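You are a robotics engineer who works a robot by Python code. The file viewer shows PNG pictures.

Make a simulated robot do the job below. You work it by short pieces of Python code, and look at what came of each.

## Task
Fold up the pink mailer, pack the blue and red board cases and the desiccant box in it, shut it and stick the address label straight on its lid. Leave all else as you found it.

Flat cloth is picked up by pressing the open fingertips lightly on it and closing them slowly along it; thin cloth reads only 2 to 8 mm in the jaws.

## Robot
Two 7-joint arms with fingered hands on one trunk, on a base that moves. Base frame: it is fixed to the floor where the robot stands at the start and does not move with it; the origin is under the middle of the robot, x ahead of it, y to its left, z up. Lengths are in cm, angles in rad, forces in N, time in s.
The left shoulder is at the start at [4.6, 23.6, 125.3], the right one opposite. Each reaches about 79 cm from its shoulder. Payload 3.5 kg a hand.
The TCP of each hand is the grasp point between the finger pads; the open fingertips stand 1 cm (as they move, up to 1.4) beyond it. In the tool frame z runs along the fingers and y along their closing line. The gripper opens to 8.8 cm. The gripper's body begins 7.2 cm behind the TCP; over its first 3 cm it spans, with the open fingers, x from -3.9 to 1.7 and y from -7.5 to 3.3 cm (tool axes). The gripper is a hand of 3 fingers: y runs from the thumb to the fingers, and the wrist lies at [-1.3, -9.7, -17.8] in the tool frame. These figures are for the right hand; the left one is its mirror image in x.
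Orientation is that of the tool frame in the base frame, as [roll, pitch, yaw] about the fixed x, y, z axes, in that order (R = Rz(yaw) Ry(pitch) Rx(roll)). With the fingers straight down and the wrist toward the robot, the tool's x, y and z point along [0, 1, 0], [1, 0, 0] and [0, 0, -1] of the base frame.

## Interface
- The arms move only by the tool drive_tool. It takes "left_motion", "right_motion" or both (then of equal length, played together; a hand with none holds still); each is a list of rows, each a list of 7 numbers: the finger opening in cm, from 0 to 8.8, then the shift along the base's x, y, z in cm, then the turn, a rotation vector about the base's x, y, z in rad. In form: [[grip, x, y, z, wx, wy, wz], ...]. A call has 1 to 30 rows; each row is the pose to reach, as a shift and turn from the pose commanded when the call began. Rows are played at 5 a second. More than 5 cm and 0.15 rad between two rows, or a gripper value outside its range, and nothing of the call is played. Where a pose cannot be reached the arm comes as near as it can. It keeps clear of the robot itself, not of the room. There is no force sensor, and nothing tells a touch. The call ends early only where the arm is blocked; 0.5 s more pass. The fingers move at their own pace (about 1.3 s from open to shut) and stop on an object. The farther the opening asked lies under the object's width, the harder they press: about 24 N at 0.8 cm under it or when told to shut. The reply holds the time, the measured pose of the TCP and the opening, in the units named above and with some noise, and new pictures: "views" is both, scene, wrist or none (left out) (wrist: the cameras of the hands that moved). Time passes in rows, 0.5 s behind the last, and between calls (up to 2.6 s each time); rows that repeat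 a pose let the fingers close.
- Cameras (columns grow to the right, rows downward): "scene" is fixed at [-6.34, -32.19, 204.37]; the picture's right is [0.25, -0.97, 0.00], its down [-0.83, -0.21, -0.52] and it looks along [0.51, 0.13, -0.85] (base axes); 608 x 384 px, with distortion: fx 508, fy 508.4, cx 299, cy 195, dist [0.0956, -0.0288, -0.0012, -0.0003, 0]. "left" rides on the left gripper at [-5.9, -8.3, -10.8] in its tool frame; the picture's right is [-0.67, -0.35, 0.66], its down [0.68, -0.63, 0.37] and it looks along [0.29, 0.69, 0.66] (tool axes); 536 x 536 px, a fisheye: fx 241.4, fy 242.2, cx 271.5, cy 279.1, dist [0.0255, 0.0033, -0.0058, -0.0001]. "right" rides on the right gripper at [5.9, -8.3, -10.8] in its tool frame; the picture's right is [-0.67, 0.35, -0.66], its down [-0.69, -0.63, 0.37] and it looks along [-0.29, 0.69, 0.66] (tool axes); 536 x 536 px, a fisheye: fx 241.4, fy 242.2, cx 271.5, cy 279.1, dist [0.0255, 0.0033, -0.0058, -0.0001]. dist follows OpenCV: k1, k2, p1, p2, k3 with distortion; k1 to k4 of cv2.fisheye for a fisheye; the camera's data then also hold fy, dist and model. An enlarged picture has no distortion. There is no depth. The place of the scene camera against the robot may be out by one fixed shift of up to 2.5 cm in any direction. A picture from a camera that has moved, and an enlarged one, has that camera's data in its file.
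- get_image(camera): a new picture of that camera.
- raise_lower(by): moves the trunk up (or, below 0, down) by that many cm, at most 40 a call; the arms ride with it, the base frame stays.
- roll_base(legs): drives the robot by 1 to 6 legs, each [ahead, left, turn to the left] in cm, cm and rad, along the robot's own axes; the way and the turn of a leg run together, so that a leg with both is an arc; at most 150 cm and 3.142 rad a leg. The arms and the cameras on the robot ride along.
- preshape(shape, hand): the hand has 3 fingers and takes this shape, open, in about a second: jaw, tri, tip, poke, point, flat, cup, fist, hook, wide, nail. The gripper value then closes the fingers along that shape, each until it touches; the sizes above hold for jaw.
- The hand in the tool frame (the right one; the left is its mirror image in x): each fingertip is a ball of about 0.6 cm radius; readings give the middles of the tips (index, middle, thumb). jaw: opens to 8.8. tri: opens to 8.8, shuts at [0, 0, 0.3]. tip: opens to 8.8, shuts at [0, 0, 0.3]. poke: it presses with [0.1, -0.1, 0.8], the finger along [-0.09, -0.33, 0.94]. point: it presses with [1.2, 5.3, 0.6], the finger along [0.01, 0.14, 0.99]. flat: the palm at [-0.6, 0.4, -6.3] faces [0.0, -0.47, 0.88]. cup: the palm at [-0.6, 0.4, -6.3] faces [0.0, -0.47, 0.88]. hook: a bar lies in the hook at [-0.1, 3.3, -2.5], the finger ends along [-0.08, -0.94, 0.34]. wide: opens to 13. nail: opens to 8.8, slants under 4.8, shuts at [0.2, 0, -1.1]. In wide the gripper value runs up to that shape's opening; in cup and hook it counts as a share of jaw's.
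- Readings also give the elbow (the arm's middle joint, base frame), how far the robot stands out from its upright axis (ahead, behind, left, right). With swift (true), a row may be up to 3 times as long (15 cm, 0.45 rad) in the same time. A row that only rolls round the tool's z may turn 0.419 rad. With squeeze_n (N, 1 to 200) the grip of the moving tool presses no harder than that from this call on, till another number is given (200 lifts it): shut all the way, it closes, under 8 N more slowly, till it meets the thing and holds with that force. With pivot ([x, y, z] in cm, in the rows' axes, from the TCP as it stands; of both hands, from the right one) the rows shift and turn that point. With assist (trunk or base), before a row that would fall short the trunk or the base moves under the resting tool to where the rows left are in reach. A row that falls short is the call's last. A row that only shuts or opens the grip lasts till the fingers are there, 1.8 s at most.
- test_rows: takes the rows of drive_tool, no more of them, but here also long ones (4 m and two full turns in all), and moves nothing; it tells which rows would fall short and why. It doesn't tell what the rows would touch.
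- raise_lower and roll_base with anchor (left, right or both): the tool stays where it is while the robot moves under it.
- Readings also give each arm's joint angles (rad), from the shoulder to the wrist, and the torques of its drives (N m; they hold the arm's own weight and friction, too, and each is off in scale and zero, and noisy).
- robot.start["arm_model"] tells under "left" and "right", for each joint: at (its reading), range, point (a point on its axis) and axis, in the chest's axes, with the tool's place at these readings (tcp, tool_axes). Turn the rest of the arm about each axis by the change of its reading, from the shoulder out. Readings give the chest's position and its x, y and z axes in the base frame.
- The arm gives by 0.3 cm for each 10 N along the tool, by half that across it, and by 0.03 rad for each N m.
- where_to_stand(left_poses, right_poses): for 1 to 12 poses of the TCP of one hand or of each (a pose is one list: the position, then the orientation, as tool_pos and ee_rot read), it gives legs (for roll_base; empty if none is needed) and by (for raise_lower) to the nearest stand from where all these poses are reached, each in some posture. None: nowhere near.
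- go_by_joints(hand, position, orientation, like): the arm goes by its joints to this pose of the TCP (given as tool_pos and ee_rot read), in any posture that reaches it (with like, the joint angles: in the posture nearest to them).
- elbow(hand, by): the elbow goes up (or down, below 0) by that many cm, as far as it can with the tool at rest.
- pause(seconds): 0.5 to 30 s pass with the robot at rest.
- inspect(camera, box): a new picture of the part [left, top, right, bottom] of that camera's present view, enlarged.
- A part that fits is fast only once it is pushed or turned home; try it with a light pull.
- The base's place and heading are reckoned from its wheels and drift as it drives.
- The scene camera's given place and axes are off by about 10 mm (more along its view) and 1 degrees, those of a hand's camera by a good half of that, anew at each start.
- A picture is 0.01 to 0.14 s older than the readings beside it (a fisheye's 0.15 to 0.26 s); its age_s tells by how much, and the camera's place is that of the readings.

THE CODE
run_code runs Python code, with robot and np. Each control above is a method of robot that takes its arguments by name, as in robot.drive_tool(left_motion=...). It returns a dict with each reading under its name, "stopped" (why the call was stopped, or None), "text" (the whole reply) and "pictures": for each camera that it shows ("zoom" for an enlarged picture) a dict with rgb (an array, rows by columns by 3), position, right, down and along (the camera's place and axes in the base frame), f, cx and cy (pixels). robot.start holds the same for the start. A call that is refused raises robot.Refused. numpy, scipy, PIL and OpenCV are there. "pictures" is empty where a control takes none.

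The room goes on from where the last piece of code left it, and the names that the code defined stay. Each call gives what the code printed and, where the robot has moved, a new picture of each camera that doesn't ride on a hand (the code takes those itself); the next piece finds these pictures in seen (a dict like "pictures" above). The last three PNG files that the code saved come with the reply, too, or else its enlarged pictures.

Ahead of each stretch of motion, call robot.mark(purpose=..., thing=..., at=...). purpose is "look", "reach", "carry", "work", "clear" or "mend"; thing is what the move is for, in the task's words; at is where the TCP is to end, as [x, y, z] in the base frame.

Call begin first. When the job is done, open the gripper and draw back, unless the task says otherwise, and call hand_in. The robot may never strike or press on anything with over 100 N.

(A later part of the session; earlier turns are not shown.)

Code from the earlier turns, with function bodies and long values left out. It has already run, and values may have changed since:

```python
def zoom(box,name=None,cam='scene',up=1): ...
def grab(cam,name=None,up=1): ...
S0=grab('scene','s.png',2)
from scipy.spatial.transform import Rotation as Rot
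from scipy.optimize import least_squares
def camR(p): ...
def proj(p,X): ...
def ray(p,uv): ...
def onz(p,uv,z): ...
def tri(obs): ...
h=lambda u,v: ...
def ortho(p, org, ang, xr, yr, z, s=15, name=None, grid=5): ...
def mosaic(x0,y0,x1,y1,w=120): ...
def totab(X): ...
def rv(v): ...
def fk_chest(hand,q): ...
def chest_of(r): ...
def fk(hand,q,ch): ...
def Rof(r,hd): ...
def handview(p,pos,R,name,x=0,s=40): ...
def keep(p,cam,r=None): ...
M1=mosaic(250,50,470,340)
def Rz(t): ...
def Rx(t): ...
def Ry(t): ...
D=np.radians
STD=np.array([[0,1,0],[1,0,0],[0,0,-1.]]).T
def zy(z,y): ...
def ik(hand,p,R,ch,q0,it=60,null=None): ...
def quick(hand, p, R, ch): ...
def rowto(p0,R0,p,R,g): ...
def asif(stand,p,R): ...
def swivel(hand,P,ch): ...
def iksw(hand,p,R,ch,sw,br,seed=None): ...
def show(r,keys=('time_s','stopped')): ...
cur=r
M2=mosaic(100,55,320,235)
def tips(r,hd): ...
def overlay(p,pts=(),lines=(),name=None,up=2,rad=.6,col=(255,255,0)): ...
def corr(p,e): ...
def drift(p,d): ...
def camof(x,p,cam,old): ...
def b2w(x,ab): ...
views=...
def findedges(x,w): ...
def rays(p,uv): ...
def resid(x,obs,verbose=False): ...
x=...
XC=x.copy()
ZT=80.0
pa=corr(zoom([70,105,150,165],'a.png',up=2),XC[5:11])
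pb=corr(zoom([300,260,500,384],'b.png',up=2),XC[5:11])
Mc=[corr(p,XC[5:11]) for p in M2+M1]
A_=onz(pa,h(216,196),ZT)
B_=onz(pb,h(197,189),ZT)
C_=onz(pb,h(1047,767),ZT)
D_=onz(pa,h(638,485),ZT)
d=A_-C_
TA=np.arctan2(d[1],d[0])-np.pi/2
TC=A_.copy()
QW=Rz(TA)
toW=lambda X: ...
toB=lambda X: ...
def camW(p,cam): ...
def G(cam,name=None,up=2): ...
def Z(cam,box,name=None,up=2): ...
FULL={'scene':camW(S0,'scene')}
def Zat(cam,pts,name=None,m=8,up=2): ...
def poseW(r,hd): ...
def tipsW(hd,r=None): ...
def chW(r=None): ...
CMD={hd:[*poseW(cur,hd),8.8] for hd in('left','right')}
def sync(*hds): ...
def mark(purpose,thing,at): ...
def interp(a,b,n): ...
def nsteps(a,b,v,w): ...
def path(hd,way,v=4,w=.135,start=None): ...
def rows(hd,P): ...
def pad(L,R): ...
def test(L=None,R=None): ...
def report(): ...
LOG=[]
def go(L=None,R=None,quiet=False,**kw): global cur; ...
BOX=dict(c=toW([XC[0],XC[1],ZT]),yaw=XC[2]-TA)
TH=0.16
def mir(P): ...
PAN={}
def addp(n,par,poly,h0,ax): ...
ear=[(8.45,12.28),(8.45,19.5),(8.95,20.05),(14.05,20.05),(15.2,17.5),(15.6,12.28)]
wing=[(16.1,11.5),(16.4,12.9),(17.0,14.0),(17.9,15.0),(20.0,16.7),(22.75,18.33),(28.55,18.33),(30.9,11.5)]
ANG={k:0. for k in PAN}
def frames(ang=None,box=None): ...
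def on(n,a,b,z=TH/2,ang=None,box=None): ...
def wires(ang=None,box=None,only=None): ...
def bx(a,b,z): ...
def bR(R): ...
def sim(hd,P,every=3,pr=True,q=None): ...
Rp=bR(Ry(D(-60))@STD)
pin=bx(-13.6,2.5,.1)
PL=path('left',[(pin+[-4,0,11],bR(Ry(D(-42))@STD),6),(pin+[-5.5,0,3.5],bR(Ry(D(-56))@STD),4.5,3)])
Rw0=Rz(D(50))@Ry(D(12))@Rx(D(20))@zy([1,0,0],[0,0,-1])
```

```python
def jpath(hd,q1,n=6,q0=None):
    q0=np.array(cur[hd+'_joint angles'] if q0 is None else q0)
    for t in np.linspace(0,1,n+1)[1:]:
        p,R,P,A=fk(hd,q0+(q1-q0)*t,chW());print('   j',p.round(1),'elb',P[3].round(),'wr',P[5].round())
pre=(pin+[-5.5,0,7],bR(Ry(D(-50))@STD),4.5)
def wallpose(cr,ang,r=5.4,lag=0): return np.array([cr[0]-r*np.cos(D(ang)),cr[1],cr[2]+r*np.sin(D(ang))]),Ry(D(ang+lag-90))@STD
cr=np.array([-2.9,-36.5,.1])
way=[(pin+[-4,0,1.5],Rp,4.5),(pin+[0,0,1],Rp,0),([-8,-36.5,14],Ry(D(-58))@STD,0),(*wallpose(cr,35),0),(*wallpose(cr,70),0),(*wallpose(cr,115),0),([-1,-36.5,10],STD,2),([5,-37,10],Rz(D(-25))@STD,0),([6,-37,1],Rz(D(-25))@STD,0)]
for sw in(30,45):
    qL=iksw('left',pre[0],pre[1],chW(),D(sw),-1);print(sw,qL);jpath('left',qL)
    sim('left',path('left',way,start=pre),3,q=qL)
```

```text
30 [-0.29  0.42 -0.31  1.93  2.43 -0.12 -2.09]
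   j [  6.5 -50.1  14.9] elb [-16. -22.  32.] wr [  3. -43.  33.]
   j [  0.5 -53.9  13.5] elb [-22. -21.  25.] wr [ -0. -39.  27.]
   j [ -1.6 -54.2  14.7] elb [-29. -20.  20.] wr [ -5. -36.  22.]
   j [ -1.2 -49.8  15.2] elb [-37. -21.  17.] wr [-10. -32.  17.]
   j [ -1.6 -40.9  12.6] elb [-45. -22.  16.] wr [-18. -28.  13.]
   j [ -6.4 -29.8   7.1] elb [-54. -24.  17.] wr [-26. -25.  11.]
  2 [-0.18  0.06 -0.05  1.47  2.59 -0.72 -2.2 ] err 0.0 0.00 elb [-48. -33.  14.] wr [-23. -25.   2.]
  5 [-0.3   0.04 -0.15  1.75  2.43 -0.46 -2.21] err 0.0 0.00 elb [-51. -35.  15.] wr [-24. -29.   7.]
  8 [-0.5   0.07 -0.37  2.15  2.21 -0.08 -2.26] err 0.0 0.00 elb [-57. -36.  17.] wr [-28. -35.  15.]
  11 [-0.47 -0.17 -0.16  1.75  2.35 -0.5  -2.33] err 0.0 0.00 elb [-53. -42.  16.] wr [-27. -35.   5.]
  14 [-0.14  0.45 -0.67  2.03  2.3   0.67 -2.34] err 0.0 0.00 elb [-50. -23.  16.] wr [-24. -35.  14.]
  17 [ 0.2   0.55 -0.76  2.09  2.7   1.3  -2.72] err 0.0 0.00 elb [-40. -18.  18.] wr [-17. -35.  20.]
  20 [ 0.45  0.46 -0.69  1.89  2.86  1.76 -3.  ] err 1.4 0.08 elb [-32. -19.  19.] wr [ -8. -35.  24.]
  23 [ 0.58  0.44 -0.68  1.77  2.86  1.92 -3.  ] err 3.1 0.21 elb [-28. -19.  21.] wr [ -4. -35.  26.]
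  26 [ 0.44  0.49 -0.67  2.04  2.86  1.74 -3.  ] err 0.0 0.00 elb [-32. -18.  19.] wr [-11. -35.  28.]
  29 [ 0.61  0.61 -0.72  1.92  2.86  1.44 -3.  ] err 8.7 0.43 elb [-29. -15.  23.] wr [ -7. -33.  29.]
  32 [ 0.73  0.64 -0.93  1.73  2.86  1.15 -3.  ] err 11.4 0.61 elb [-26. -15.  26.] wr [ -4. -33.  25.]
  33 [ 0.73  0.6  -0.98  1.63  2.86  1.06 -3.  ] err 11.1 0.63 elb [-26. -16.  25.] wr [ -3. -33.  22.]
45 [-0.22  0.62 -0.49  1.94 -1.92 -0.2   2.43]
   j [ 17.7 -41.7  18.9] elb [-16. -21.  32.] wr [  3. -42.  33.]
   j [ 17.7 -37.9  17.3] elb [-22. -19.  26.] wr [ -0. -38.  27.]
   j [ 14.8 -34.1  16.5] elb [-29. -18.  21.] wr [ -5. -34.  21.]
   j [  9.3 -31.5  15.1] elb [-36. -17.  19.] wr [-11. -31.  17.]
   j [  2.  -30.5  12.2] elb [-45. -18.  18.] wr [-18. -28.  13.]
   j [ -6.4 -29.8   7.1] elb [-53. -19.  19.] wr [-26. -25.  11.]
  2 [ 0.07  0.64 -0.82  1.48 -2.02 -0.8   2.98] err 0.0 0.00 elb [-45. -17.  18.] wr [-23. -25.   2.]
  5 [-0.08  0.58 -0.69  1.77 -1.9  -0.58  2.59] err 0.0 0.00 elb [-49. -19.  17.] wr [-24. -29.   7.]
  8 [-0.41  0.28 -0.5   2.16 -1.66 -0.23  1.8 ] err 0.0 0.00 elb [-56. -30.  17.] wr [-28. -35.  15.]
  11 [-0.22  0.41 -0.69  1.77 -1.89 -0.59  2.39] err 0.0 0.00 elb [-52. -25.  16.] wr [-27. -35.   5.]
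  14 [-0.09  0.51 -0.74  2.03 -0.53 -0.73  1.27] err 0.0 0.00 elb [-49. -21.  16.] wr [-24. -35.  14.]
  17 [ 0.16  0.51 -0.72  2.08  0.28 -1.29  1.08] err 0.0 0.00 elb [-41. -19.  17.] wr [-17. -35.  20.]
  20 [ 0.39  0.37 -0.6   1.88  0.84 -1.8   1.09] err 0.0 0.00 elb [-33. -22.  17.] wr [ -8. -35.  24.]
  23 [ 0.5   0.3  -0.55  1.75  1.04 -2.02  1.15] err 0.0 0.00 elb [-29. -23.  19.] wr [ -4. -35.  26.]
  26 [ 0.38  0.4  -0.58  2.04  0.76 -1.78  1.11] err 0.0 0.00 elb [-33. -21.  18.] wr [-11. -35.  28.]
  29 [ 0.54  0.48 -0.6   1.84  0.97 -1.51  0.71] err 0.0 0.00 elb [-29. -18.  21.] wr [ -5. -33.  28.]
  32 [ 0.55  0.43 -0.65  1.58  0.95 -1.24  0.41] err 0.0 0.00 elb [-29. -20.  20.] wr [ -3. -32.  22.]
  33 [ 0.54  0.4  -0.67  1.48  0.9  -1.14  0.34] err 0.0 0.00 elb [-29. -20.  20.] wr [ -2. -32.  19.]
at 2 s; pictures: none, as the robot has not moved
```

```python
TY=rv([0,D(18),0])
print((Rp@TY)[:,2])
pin=bx(-13.6,-3,.1);Rp=bR(Ry(D(-58))@STD)@TY
pre=(pin+[-5.5,-1,6],bR(Ry(D(-52))@STD)@TY,4.5)
def wallpose(cr,ang,r=5.4,lag=0): return np.array([cr[0]-r*np.cos(D(ang)),cr[1],cr[2]+r*np.sin(D(ang))]),Ry(D(ang+lag-90))@STD@TY
cr=np.array([-2.9,-42,.1])
way=[(pin+[-4,-1,1.5],Rp,4.5),(pin+[0,0,1],Rp,0),([-8,-42,14],Ry(D(-58))@STD@TY,0),(*wallpose(cr,35),0),(*wallpose(cr,70),0),(*wallpose(cr,115),0),([-1,-42,10],STD,2),([5,-38,10],Rz(D(-25))@STD,0),([6,-38,1],Rz(D(-25))@STD,0)]
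for sw in(42,):
    qL=iksw('left',pre[0],pre[1],chW(),D(sw),-1);print(sw,qL);jpath('left',qL)
    sim('left',path('left',way,start=pre),3,q=qL)
Rw0=Rz(D(50))@Ry(D(12))@Rx(D(-25))@zy([1,0,0],[0,0,-1]);print(Rw0)
for p in([16,-70,17],[27,-57,5.5]): print(iksw('right',np.array(p,float),Rw0,chW(),D(45),-1))
```

```text
[ 0.86  0.17 -0.48]
42 [-0.08  0.55 -0.92  1.92 -1.3  -0.93  1.88]
   j [ 15.3 -41.3  16.2] elb [-16. -21.  32.] wr [  3. -43.  32.]
   j [ 13.7 -38.7  11.5] elb [-21. -20.  27.] wr [ -1. -41.  25.]
   j [ 10.4 -36.7   8.3] elb [-27. -19.  22.] wr [ -7. -39.  19.]
   j [  5.5 -35.5   6.5] elb [-34. -19.  18.] wr [-13. -38.  14.]
   j [ -0.5 -35.3   5.9] elb [-41. -19.  17.] wr [-20. -37.  11.]
   j [ -7.3 -36.2   6.1] elb [-49. -20.  17.] wr [-27. -37.   9.]
  2 [ 0.03  0.45 -0.94  1.56 -1.55 -1.02  2.3 ] err 0.0 0.00 elb [-45. -22.  16.] wr [-24. -37.   2.]
  5 [-0.07  0.39 -0.91  1.82 -1.42 -1.    1.94] err 0.0 0.00 elb [-47. -25.  15.] wr [-25. -41.   9.]
  8 [-0.17  0.29 -0.96  1.93 -1.4  -1.08  1.76] err 0.0 0.00 elb [-50. -28.  15.] wr [-28. -46.  12.]
  11 [-0.15  0.23 -0.91  1.76 -1.33 -1.02  1.74] err 0.0 0.00 elb [-49. -30.  14.] wr [-26. -46.   8.]
  14 [-0.15  0.09 -0.77  1.95 -0.65 -1.08  0.95] err 0.0 0.00 elb [-47. -33.  14.] wr [-22. -46.  16.]
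  17 [-0.02 -0.15 -0.59  1.91 -0.18 -1.51  0.58] err 0.0 0.00 elb [-41. -39.  14.] wr [-15. -46.  22.]
  20 [ 0.24 -0.4  -0.29  1.65  0.   -1.91  0.48] err 0.0 0.00 elb [-33. -44.  17.] wr [ -5. -46.  24.]
  23 [ 0.23 -0.36 -0.27  1.79  0.19 -1.94  0.51] err 0.0 0.00 elb [-33. -43.  17.] wr [ -6. -43.  27.]
  26 [ 0.18 -0.27 -0.23  1.95  0.4  -1.78  0.39] err 0.0 0.00 elb [-35. -40.  15.] wr [ -9. -39.  28.]
  29 [ 0.4  -0.14 -0.06  1.74  0.77 -1.81  0.11] err 0.0 0.00 elb [-30. -35.  17.] wr [ -3. -33.  28.]
  32 [ 0.36 -0.07 -0.12  1.47  0.67 -1.41 -0.08] err 0.0 0.00 elb [-31. -33.  16.] wr [ -2. -33.  19.]
[[ 0.75  0.2   0.63]
 [-0.52 -0.42  0.75]
 [ 0.41 -0.89 -0.21]]
[ 0.17  0.74 -0.19  2.04  0.95 -1.32 -3.09]
[ 0.62  0.42 -0.54  1.18  0.64 -0.84  3.06]
at 2 s; pictures: none, as the robot has not moved
```

```python
def Rscoop(yaw,pit,roll): return Rz(D(yaw))@Ry(D(pit))@Rx(D(roll))@zy([1,0,0],[0,0,-1])
MID=np.array([-.9,5.03,.26]);IDX=np.array([.51,4.85,.26])
for yaw in(50,65,80):
  for roll in(-25,-50):
    R=Rscoop(yaw,14,roll);p=np.array([27,-55,.7])-R@MID
    print(yaw,roll,p.round(1),*[iksw('right',p,R,chW(),D(sw),-1,seed=np.array([.6,.4,-.5,1.2,.7,-.9,2.7])) for sw in(40,70)])
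```

```text
50 -25 [ 26.6 -53.4   5.6] [ 0.66  0.32 -0.5   1.13  0.58 -0.92  3.08] [ 0.83  0.52 -0.97  1.14  0.68 -0.79 -2.84]
50 -50 [ 24.9 -52.4   4.6] [ 0.58  0.26 -0.58  1.16  0.01 -0.82  3.14] [ 0.77  0.46 -1.04  1.17  0.13 -0.88 -2.69]
65 -25 [ 26.2 -53.6   5.6] [ 0.67  0.36 -0.46  1.07  0.94 -0.87  2.56] [ 0.83  0.56 -0.94  1.07  1.06 -0.63  2.81]
65 -50 [ 24.3 -53.    4.6] [ 0.55  0.34 -0.52  1.17  0.38 -0.6   2.54] [ 0.73  0.54 -0.99  1.18  0.24 -0.55 -3.13]
80 -25 [ 25.9 -53.8   5.6] [ 0.74  0.38 -0.42  0.9   1.34 -0.93  2.04] [ 0.87  0.56 -0.92  0.91  1.65 -0.67  2.07]
80 -50 [ 23.9 -53.7   4.6] [ 0.57  0.38 -0.45  1.08  1.07 -0.57  1.73] [ 0.73  0.59 -0.94  1.09  1.02 -0.31  2.12]
at 2 s; pictures: none, as the robot has not moved
```

```python
def joints(hd,p,R,q):
    global cur
    r=robot.go_by_joints(hand=hd,position=[float(v) for v in toB(p)],orientation=[float(v) for v in Rot.from_matrix(QW@R).as_euler('xyz')],like=[float(v) for v in q])
    cur=r;LOG.append(r);CMD[hd][:2]=[np.array(p,float),R];print('t',r['time_s'],r['stopped']);report();return r
pre=(pin+[-5.5,-1,8],bR(Ry(D(-50))@STD)@TY)
qL=iksw('left',pre[0],pre[1],chW(),D(42),-1)
mark('reach','pink mailer',pre[0]);joints('left',*pre,qL)
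Rw0=Rscoop(72,14,-25);hov=np.array([21,-68,14.])
qR=iksw('right',hov,Rw0,chW(),D(45),-1);print(qR);jpath('right',qR,8)
G('left','l.png');
```

```text
t 5.1 None
  left W [ -7.26 -36.34   7.84] err [ 0.04 -0.11 -0.26] [ 0.1 -0.  -0.2] open 8.78 elb [-50. -21.  17.] 
     q [-0.101, 0.559, -0.878, 2.014, -1.175, -0.887, 1.709] tq [2.79, 0.91, 0.85, 5.02, -0.45, -0.21, 0.03]
  right W [  0.54 -82.9   24.12] err [-0.41 -0.2  -0.05] [ 0.2 -0.1 -0.1] open 8.76 elb [-21. -99.  64.] 
     q [-0.058, 2.379, -0.396, 2.508, 0.635, -0.468, 1.946] tq [3.67, 10.49, 3.04, -0.48, -0.1, -0.14, -0.1]
[ 0.39  0.74 -0.23  1.59  1.38 -1.19  2.47]
   j [  5.7 -82.5  25.3] elb [ -21. -103.   60.] wr [ -5. -88.  42.]
   j [ 10.1 -82.6  25.9] elb [ -21. -106.   55.] wr [ -3. -88.  41.]
   j [ 13.8 -82.7  25.6] elb [ -20. -107.   49.] wr [  0. -89.  39.]
   j [ 16.8 -82.4  24.4] elb [ -19. -107.   43.] wr [  3. -89.  37.]
   j [ 19.1 -81.   22.4] elb [ -18. -106.   37.] wr [  5. -89.  35.]
   j [ 20.7 -78.4  19.6] elb [ -16. -103.   32.] wr [  8. -87.  32.]
   j [ 21.4 -74.   16.7] elb [-15. -99.  27.] wr [ 10. -85.  29.]
   j [ 21. -68.  14.] elb [-14. -94.  24.] wr [ 11. -81.  26.]
at 5 s; pictures: scene, l.png
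```

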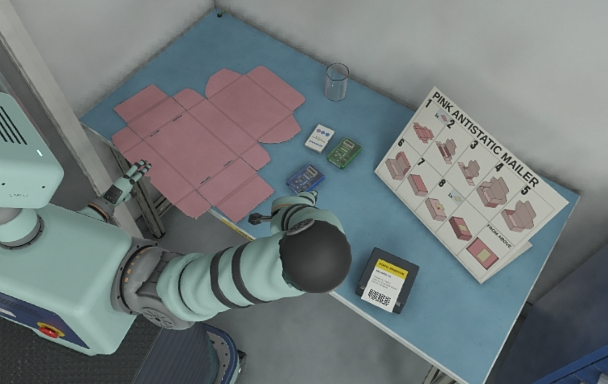

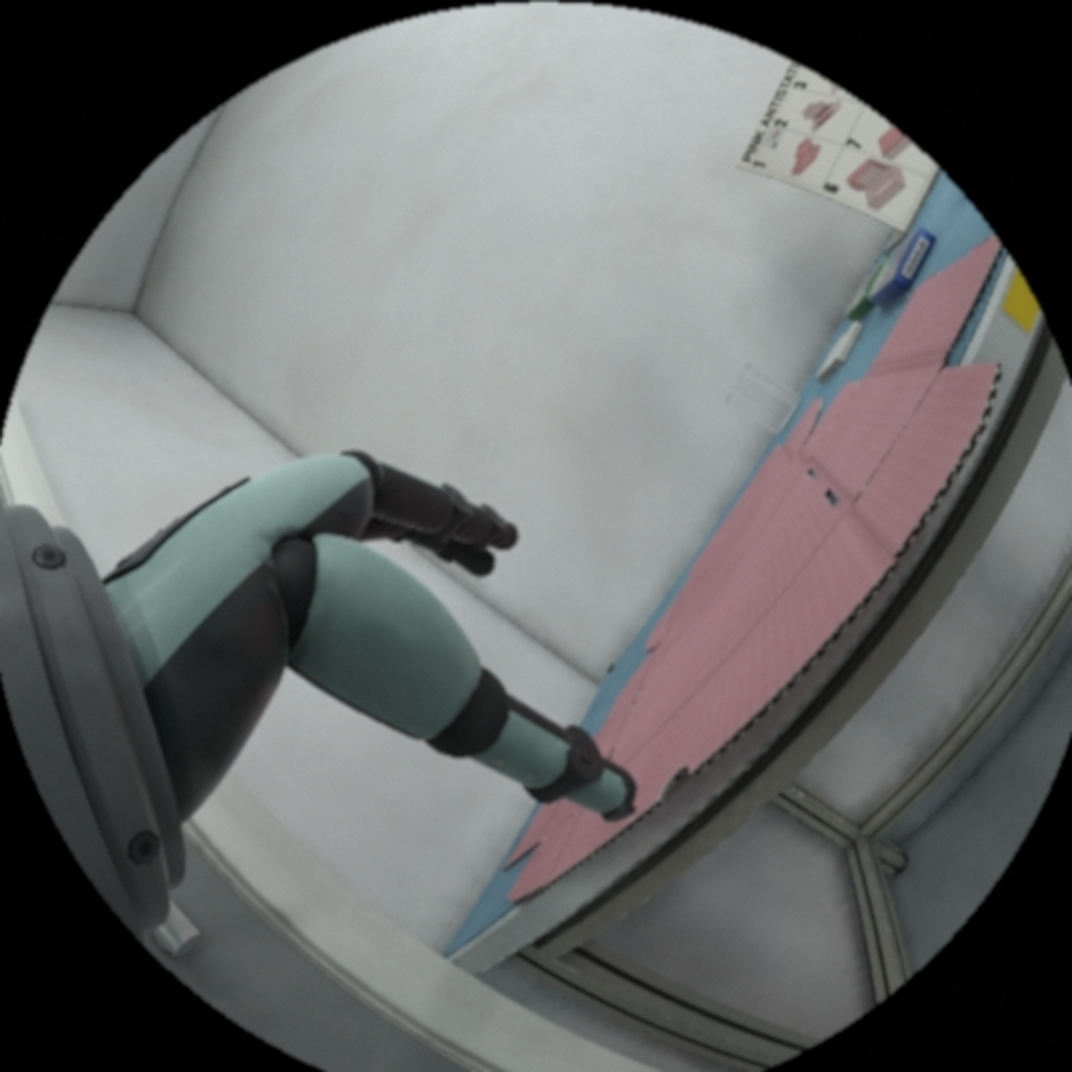

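```python
zl2=[Z('left',b) for b in([240,330,400,470],[370,150,520,330])]
overlay(zl2[0],lines=wires(),name='a.png');overlay(zl2[1],lines=wires(),name='b.png')
print(zl2[0]['position'])
mark('reach','pink mailer',hov);joints('right',hov,Rw0,qR)
G('right','r.png');
```

```text
[-20.04 -43.3    6.56]
t 8.4 None
  left W [ -7.27 -36.34   8.  ] err [ 0.03 -0.12 -0.1 ] [ 0.1 -0.  -0.1] open 8.78 elb [-50. -21.  17.] 
     q [-0.103, 0.56, -0.878, 2.019, -1.173, -0.887, 1.707] tq [2.24, 1.05, 1.1, 4.91, -0.39, -0.21, 0.09]
  right W [ 21.12 -67.96  14.06] err [0.12 0.04 0.06] [-0.   0.1 -0.2] open 8.77 elb [-14. -95.  24.] 
     q [0.387, 0.759, -0.253, 1.611, 1.377, -1.18, 2.492] tq [7.67, 10.63, 4.92, 3.18, 0.11, 0.32, -0.19]
at 8 s; pictures: scene, a.png, b.png, r.png
```

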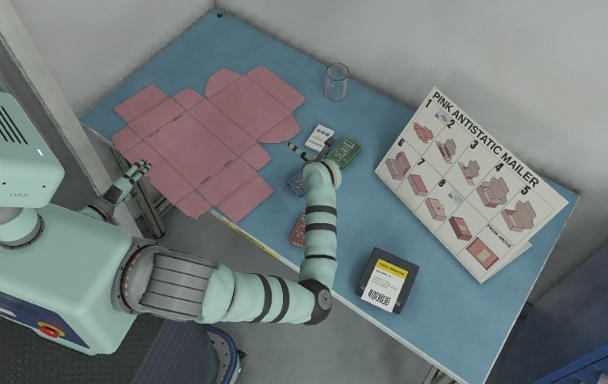

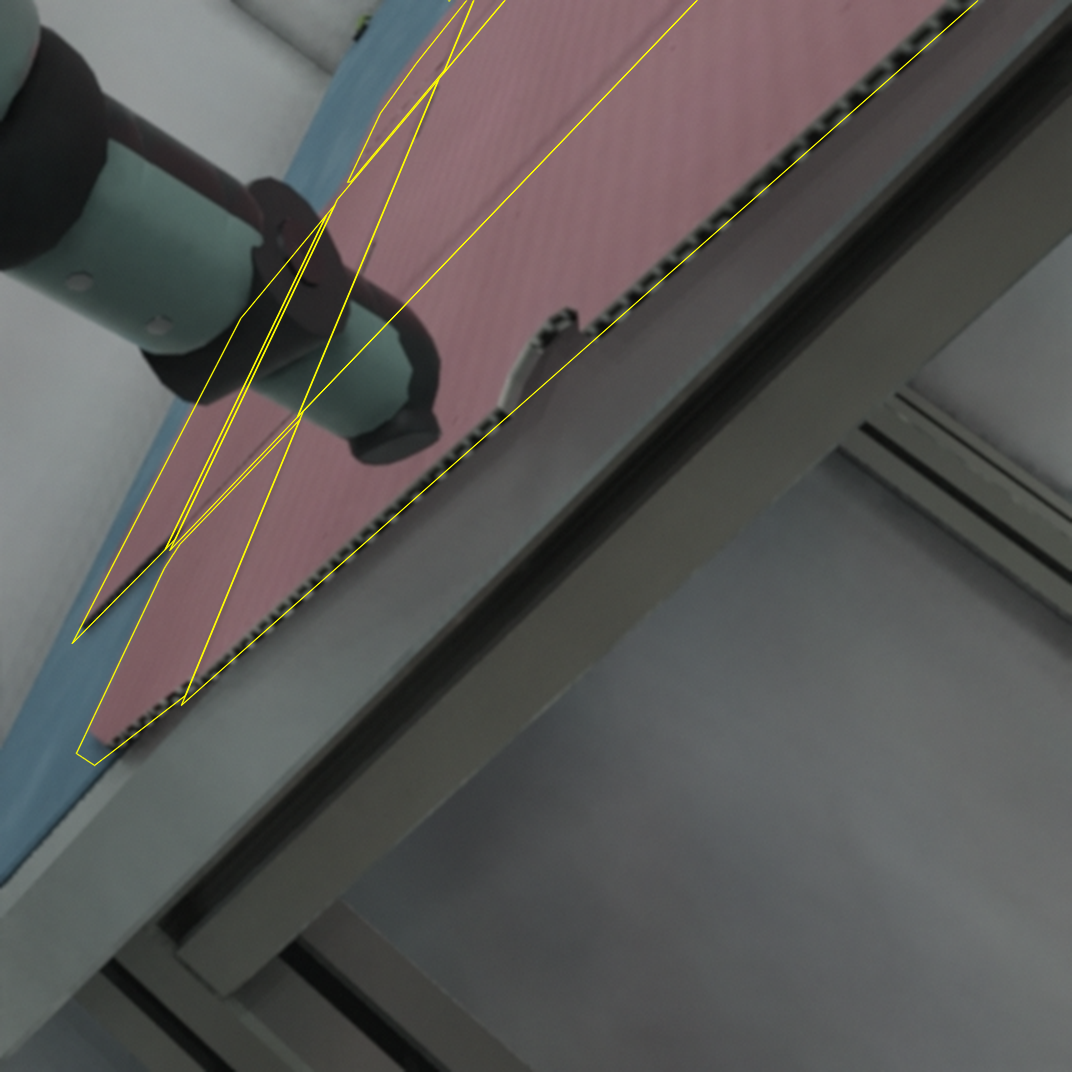

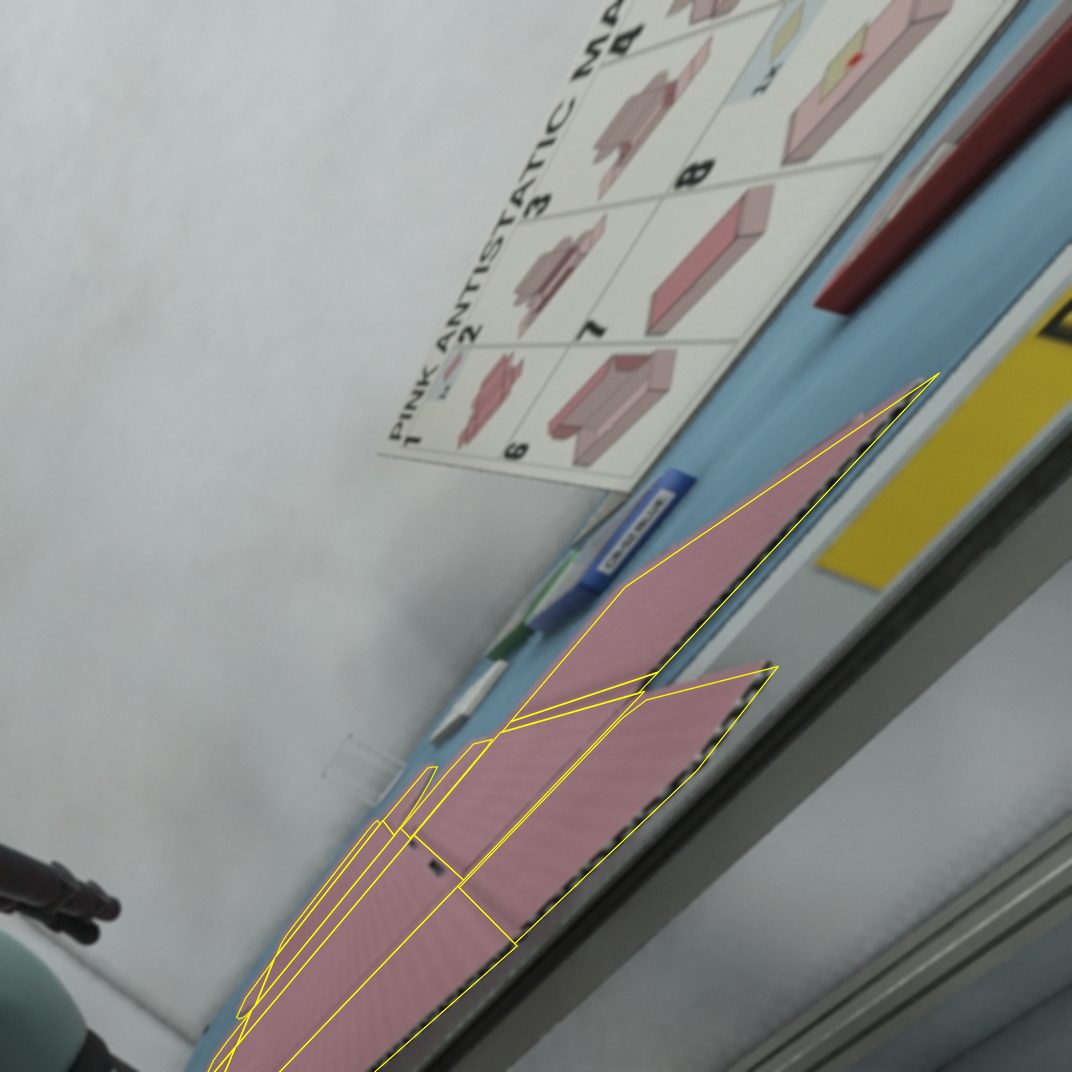

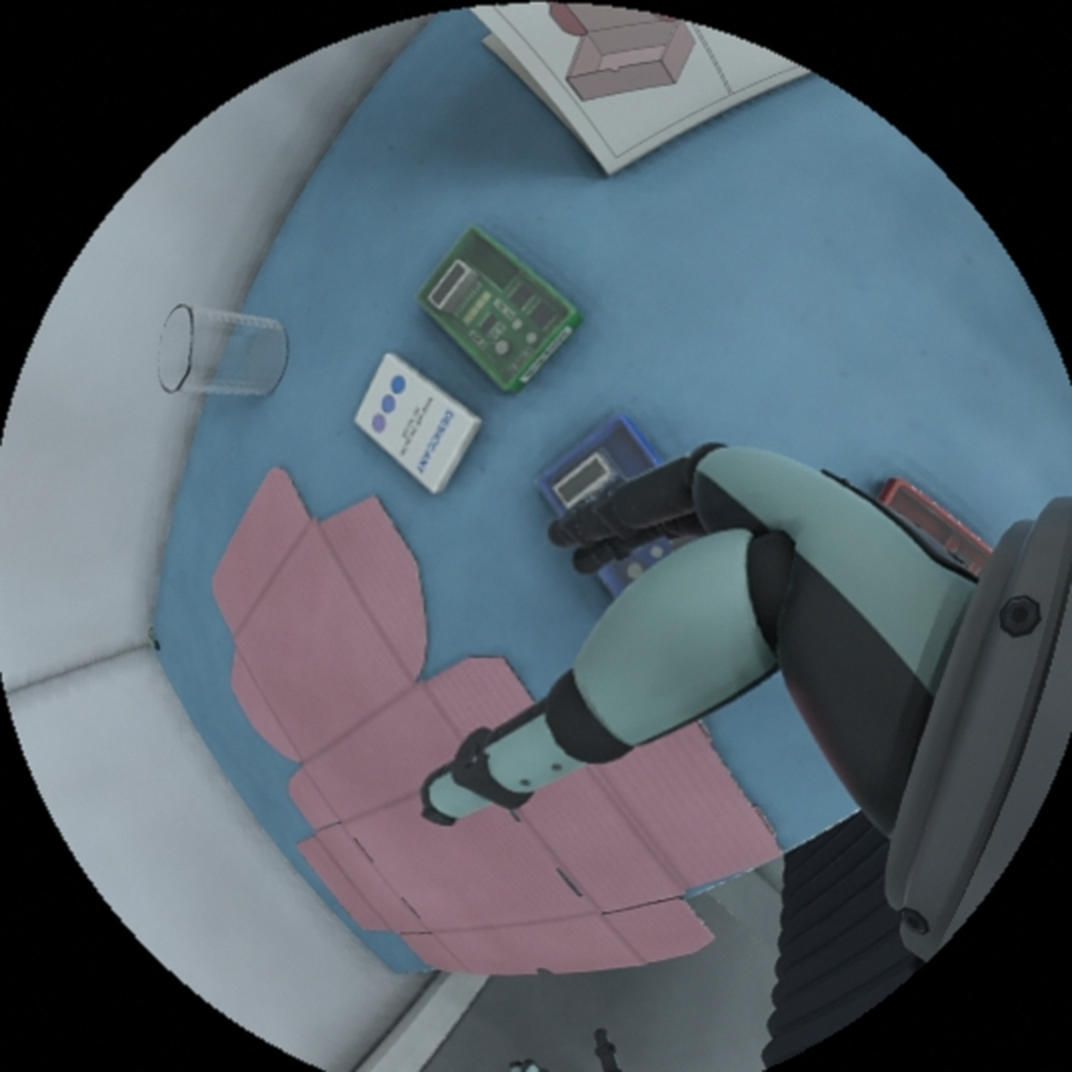

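```python
zr2=[Z('right',b) for b in([100,225,270,400],[150,330,400,500],[200,320,400,480])]
views+=[(p['raw'],'left',0) for p in zl2]+[(p['raw'],'right',0) for p in zr2]
x=XC.copy()
for w in(1.2,.8):
    obs=findedges(x,w);x=least_squares(resid,x,args=(obs,),loss='soft_l1',x_scale=np.r_[1,1,.01,1,.01,[1,1,1,.01,.01,.01]*3,1,1,.01]).x
resid(x,obs,True);print()
with np.printoptions(precision=4): print(x[:5],x[5:11],x[11:17],x[17:23],x[23:],sep='\n')
XC=x.copy();FULL['scene']=camW(S0,'scene')
BOX.update(c=toW([XC[0],XC[1],ZT]),yaw=XC[2]-TA);print(BOX)
overlay(camW(zl2[0]['raw'],'left'),lines=wires(box=dict(BOX,c=BOX['c']+[0,0,XC[3]-ZT-TH/2])),name='a.png');
```

```text
scene 0 12 0.04 0.05 | scene 0 18 0.04 0.05 | scene 0 24 0.05 0.06 | scene 0 50 0.03 0.04 | scene 0 24 -0.05 0.05 | scene 0 24 -0.02 0.05 | left 0 49 0.0 0.05 | left 0 75 0.02 0.06 | left 0 51 0.01 0.03 | left 0 35 0.01 0.06 | right 0 120 -0.05 0.07 | right 0 121 -0.04 0.07 | left 1 122 0.03 0.06 | right 1 155 0.02 0.05 | left 0 36 -0.01 0.09 | left 0 38 0.13 0.13 | right 0 69 0.09 0.12 | right 0 108 0.02 0.05 | right 0 67 0.03 0.04 | tip 0.22 tip 0.18 tip 0.09 tip 0.24 tip 0.32 tip 0.28 tip 0.17 tip 0.07 tip 0.13 
[75.1969 21.0062 -0.538  80.2219  0.9982]
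[-0.2826  0.5381  1.3798  0.0026  0.0072 -0.0049]
[ 0.3945  0.0039  0.1764 -0.0014  0.0092  0.0049]
[ 0.2846  0.3772  0.7352 -0.0008  0.0047 -0.0017]
[0.3008 0.0283 0.0006]
{'c': array([ 12.2 , -34.73,   0.  ]), 'yaw': np.float64(-0.16583908260865465)}
at 8 s; pictures: a.png
```

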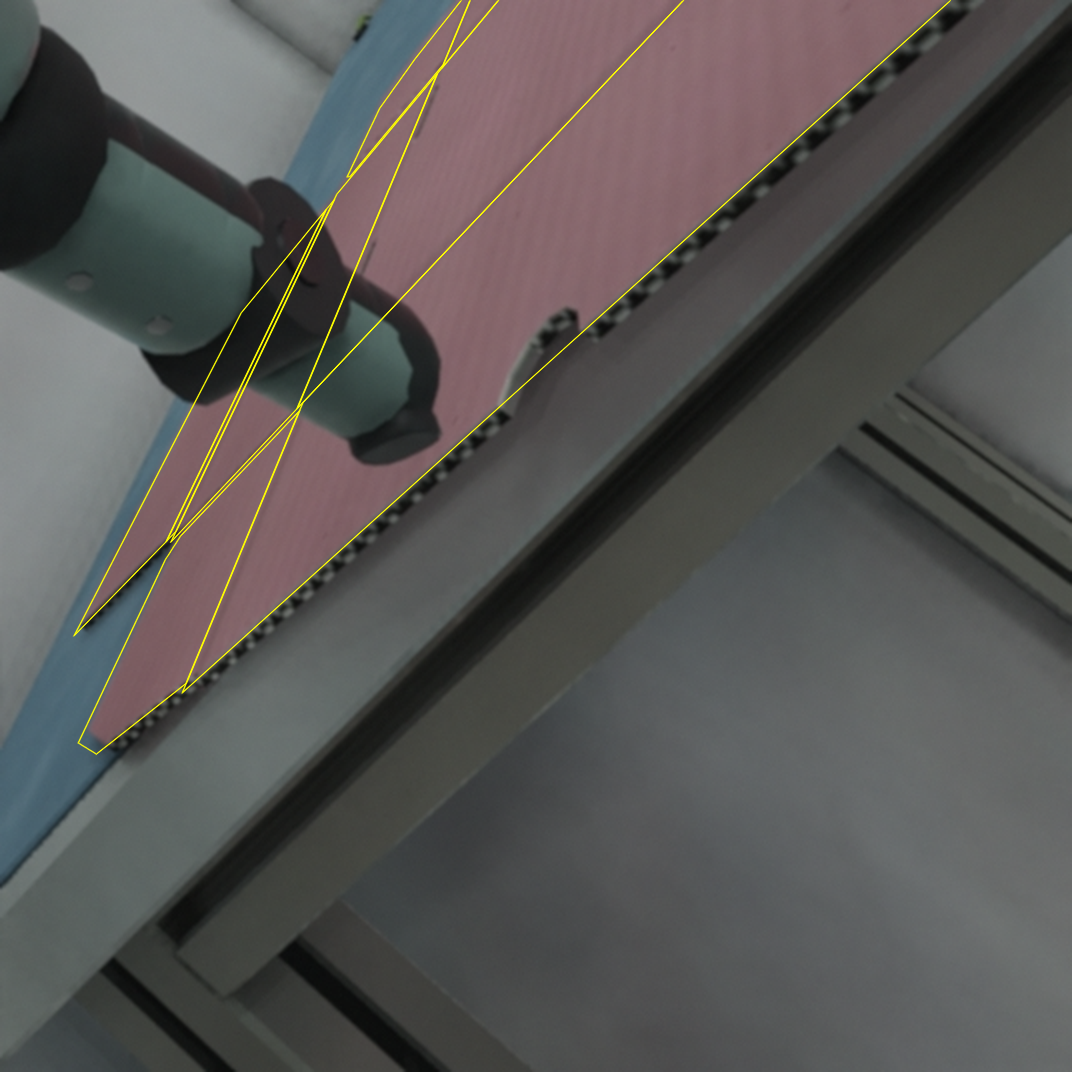

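```python
TH=0.2
for p_ in PAN.values(): p_['h0'][2]=TH/2
pin=bx(-13.5,-3,.1);Rp=bR(Ry(D(-60))@STD)@TY
P=path('left',[(pin+[-5,-1,2.2],Rp,5,3),(pin+[-3,-.6,.6],Rp,4.5,2.5),(pin+[0,0,.6],Rp,4.5,1.6),(pin+[0,0,.9],Rp,2.5),(pin+[0,0,.9],Rp,0)])
P+=[P[-1]]*2
mark('reach','pink mailer front wall',pin)
if test(L=P): go(L=P)
print(cur['left_fingertips'])
G('left','l.png');Zat('scene',[bx(-18,-14,0),bx(-18,14,0),bx(0,-14,0),bx(0,14,0)],'s.png');
```

```text
test 10 ['every row is in reach']
  msg ["left joints allow a turn about the tool's z of: [1.047, -1.222]"]
t 12.1
  left W [ -1.52 -35.27   1.21] err [0.09 0.19 0.21] [ 0.3 -1.   0. ] open 0.24 elb [-43. -23.  15.] 
     q [0.087, 0.412, -0.922, 1.454, -1.63, -1.033, 2.414] tq [1.97, 0.54, -1.26, 1.98, 0.44, 1.03, 0.05]
  right W [ 21.09 -67.97  14.07] err [0.09 0.03 0.07] [-0.   0.1 -0.2] open 8.77 elb [-14. -95.  24.] 
     q [0.387, 0.759, -0.253, 1.611, 1.377, -1.178, 2.492] tq [8.45, 9.72, 5.01, 3.01, 0.06, 0.34, -0.19]
[[-0.51, 0.17, 0.31], [0.57, 0.25, 0.22], [-0.11, -1.09, 0.09]]
at 12 s; pictures: scene, l.png, s.png
```

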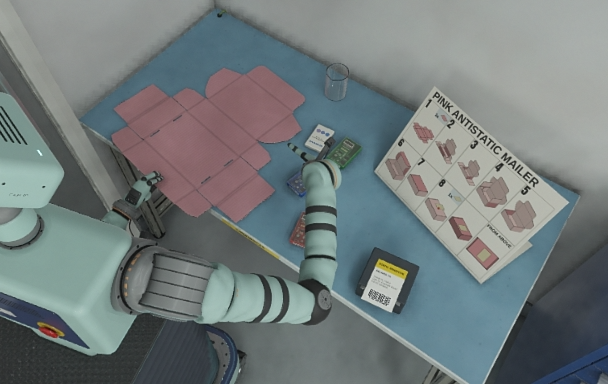

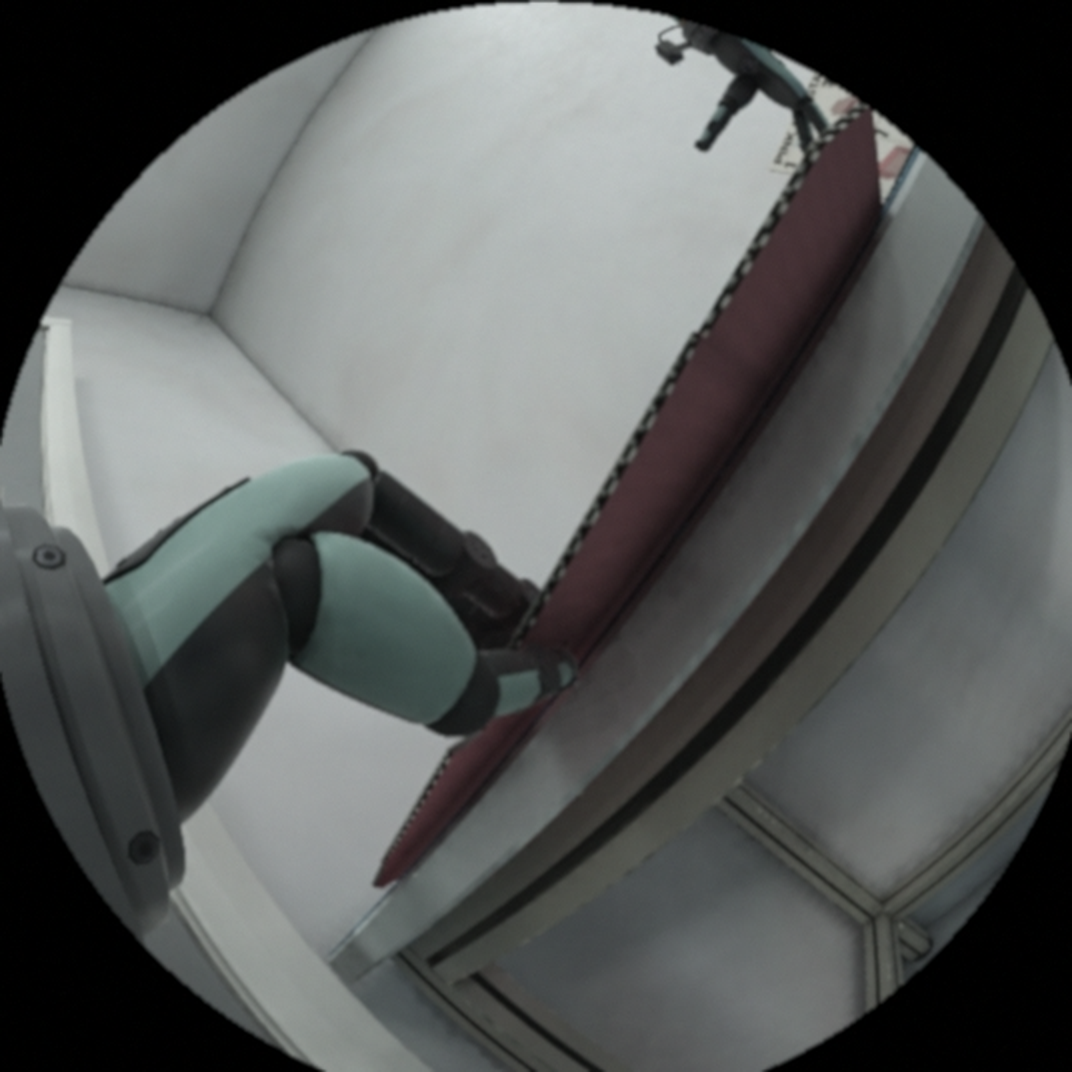

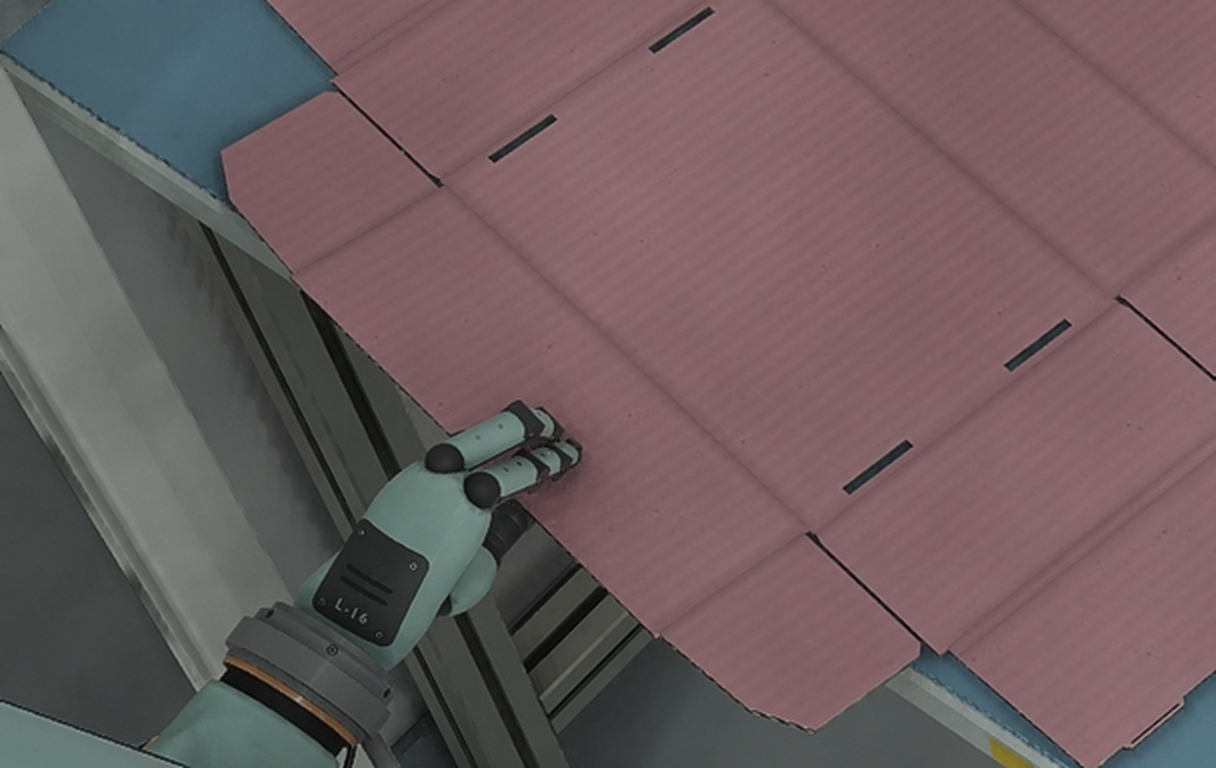

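```python
Rl=Rz(.02)@Ry(D(-60))@STD@TY
P=path('left',[([-3.2,-37,5],Rz(-.11)@Ry(D(-60))@STD@TY,0,2),([-6.3,-42,14],Rl,0,2.6)])
mark('carry','pink mailer',P[-1][0])
if test(L=P): go(L=P)
G('right','r.png');Z('scene',[90,60,330,260],'s.png');
```

```text
test 8 ['every row is in reach']
  msg ["left joints allow a turn about the tool's z of: [4.887, -0.349]"]
t 14.3
  left W [ -6.1  -42.21  13.66] err [ 0.2  -0.21 -0.34] [-0.1  0.3 -0.2] open 0.01 elb [-49. -30.  14.] 
     q [-0.141, 0.244, -0.927, 1.977, -1.389, -1.063, 1.686] tq [2.24, -1.94, -0.43, 4.97, -0.57, -0.16, 0.08]
  right W [ 21.13 -67.97  13.98] err [ 0.13  0.03 -0.02] [-0.1  0.1 -0.2] open 8.77 elb [-14. -95.  24.] 
     q [0.389, 0.757, -0.253, 1.607, 1.375, -1.178, 2.491] tq [8.46, 9.8, 4.79, 2.98, 0.02, 0.32, -0.15]
at 14 s; pictures: scene, r.png, s.png
```

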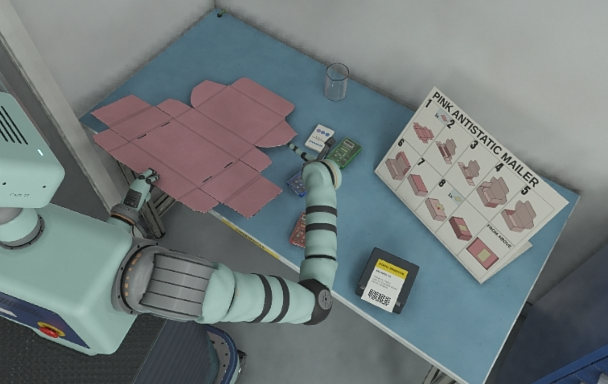

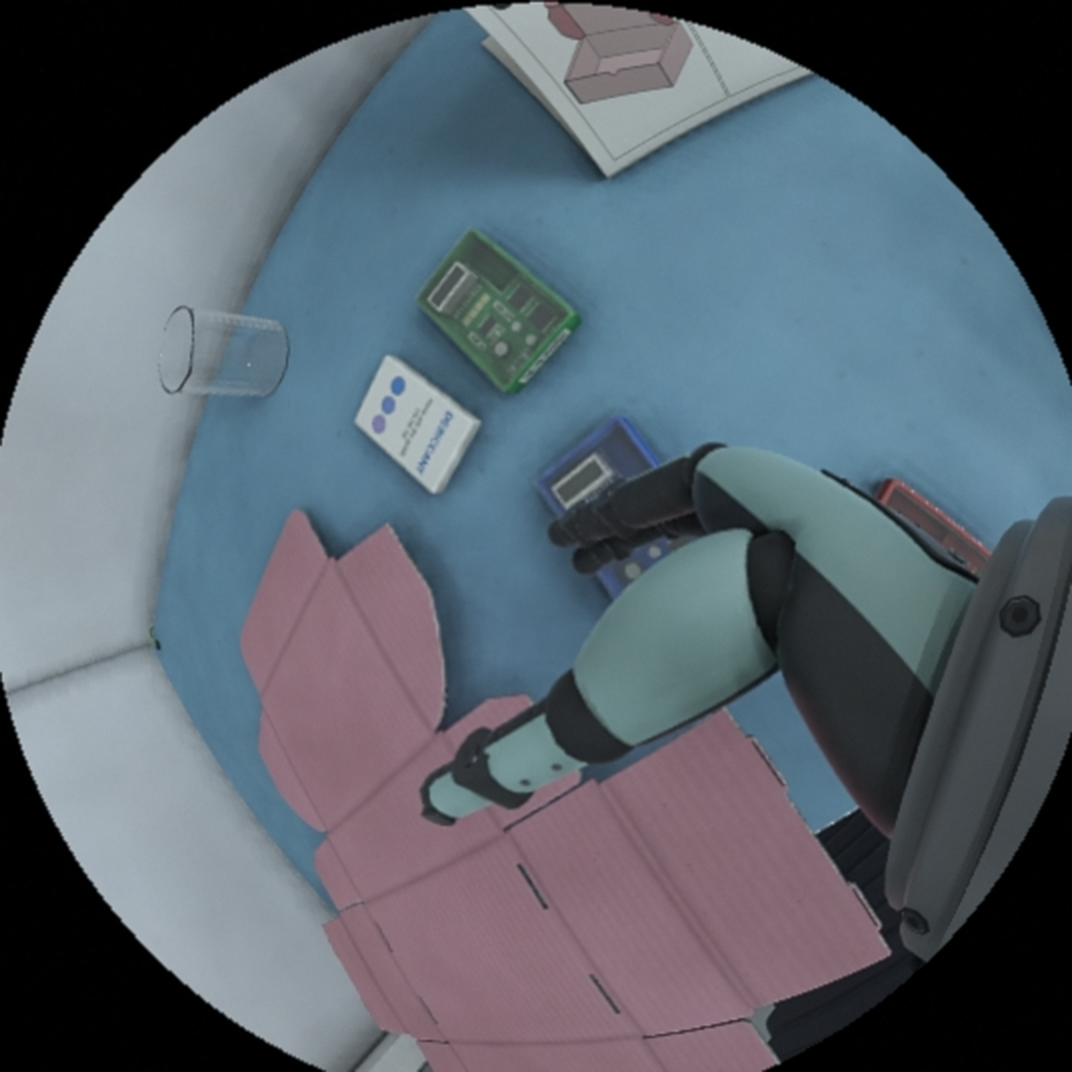

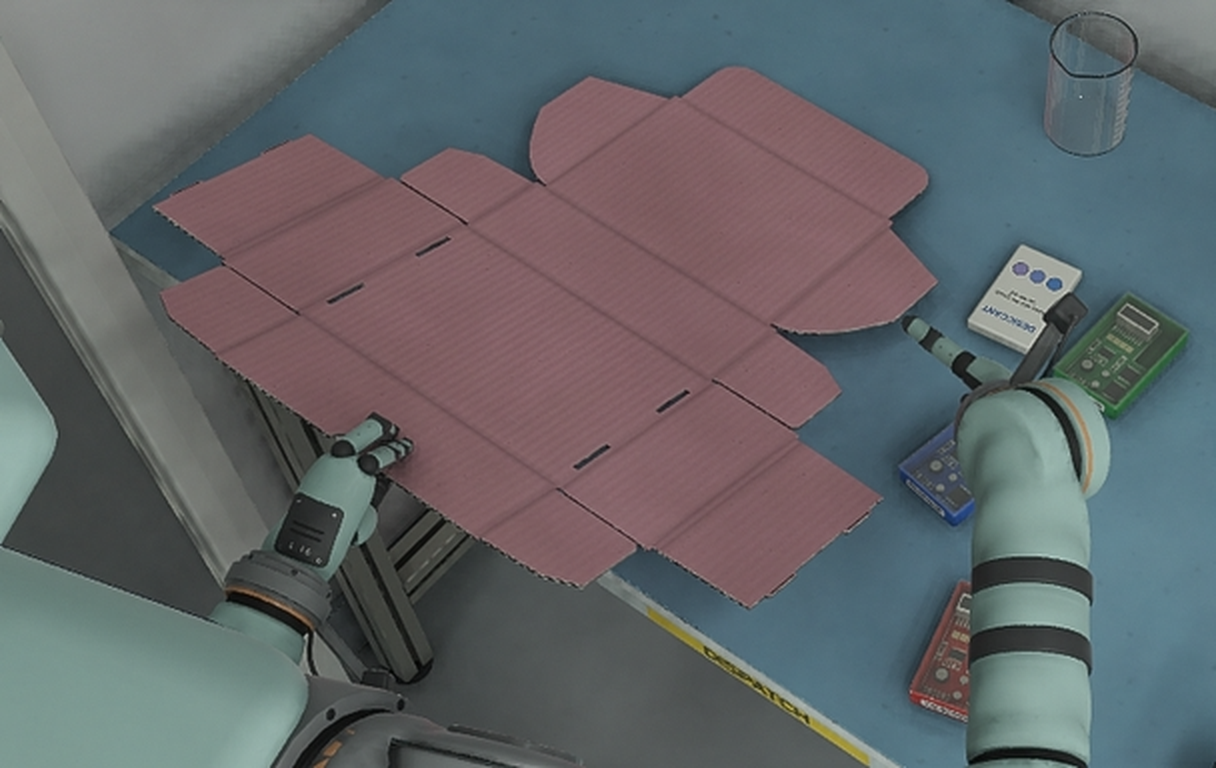

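```python
def fit(obs,free,apply=True,prior=None,zz=TH):
    # obs: (pic,(u,v) in the 2x picture,panel,a,b)
    def unpack(v):
        b=dict(BOX);b['c']=np.array(BOX['c'],float);A={}
        for k,x in zip(free,v):
            if k in('n','l','z'): b['c']['nlz'.index(k)]=x
            elif k in('yaw','pitch','roll'): b[k]=D(x)
            else: A[k]=x
        return A,b
    v0=np.array([BOX['c']['nlz'.index(k)] if k in('n','l','z') else np.degrees(BOX.get(k,0)) if k in('yaw','pitch','roll') else ANG[k] for k in free],float)
    rs=[ray(o[0],h(*o[1])) for o in obs]
    def res(v):
        T=frames(*unpack(v));out=[]
        for o,d in zip(obs,rs):
            R,t=T[o[2]];out.append(np.cross(R@[o[3],o[4],o[5] if len(o)>5 else zz]+t-o[0]['position'],d))
        return np.r_[np.concatenate(out),(v-v0)*.002]
    s=least_squares(res,v0,loss='soft_l1',f_scale=.3);A,b=unpack(s.x)
    print({k:round(float(x),1) for k,x in zip(free,s.x)});print('res',np.linalg.norm(s.fun[:3*len(obs)].reshape(-1,3),axis=1))
    if apply: ANG.update(A);BOX.update(b)
s=Z('scene',[90,60,330,260]);rr=G('right')
obs=[(s,(937,283),'wR',28.55,-18.33),(s,(893,320),'wR',22.75,-18.33),(s,(589,76),'wL',28.55,18.33),(s,(890,218),'lid',31.5,-11.5),(s,(680,96),'lid',31.5,11.5),
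(s,(773,326),'lid',15.95,-11.5),(s,(545,185),'lid',15.95,11.5),(s,(713,381),'base',8.25,-12.3),(s,(468,224),'base',8.25,12.3),(s,(558,489),'base',-8.25,-12.3),(s,(299,315),'base',-8.25,12.3),
(s,(882,498),'iR',7.52,-28.72),(s,(751,606),'iR',-7.52,-28.72),(s,(310,135),'iL',7.52,28.72),(s,(153,207),'iL',-7.52,28.72),(s,(583,586),'eFR',-14.05,-20.05),(s,(161,294),'eFL',-14.05,20.05),
(rr,(387,524),'wR',28.55,-18.33),(rr,(433,589),'wR',22.75,-18.33),(rr,(334,558),'lid',31.5,-11.5),(rr,(440,732),'lid',15.95,-11.5),(rr,(327,832),'lid',15.95,11.5),(rr,(504,829),'base',8.25,-12.3),(rr,(722,710),'iR',7.52,-28.72),(rr,(892,953),'iR',-7.52,-28.72),(rr,(645,1037),'base',-8.25,-12.3)]
fit(obs,['n','l','z','yaw','pitch','roll','F','B','lid','oR','oL'])
for ab in[(22.75,-18.33),(28.55,-18.33),(20,-16.7)]: print(ab,on('wR',*ab,0))
print(on('tuck',38.7,0,0),on('eBR',14,-20,0))
overlay(s,lines=wires(),name='s.png');
```

```text
{'n': 6.7, 'l': -39.3, 'z': 8.1, 'yaw': -1.0, 'pitch': 17.8, 'roll': -0.0, 'F': 4.1, 'B': 3.8, 'lid': 4.4, 'oR': 1.0, 'oL': -1.0}
res [0.25 0.23 0.06 0.47 0.44 0.24 0.1  0.07 0.1  0.22 0.05 0.24 0.12 0.06 0.12 0.14 0.31 0.2  0.12 0.2  0.29 0.24 0.03 0.28 0.16 0.29]
(22.75, -18.33) [ 28.46 -57.98   2.6 ]
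(28.55, -18.33) [ 34.18 -58.08   1.63]
(20, -16.7) [ 25.78 -56.31   3.06]
[ 44.49 -39.92  -0.08] [ 19.83 -59.51   4.21]
at 14 s; pictures: s.png
```

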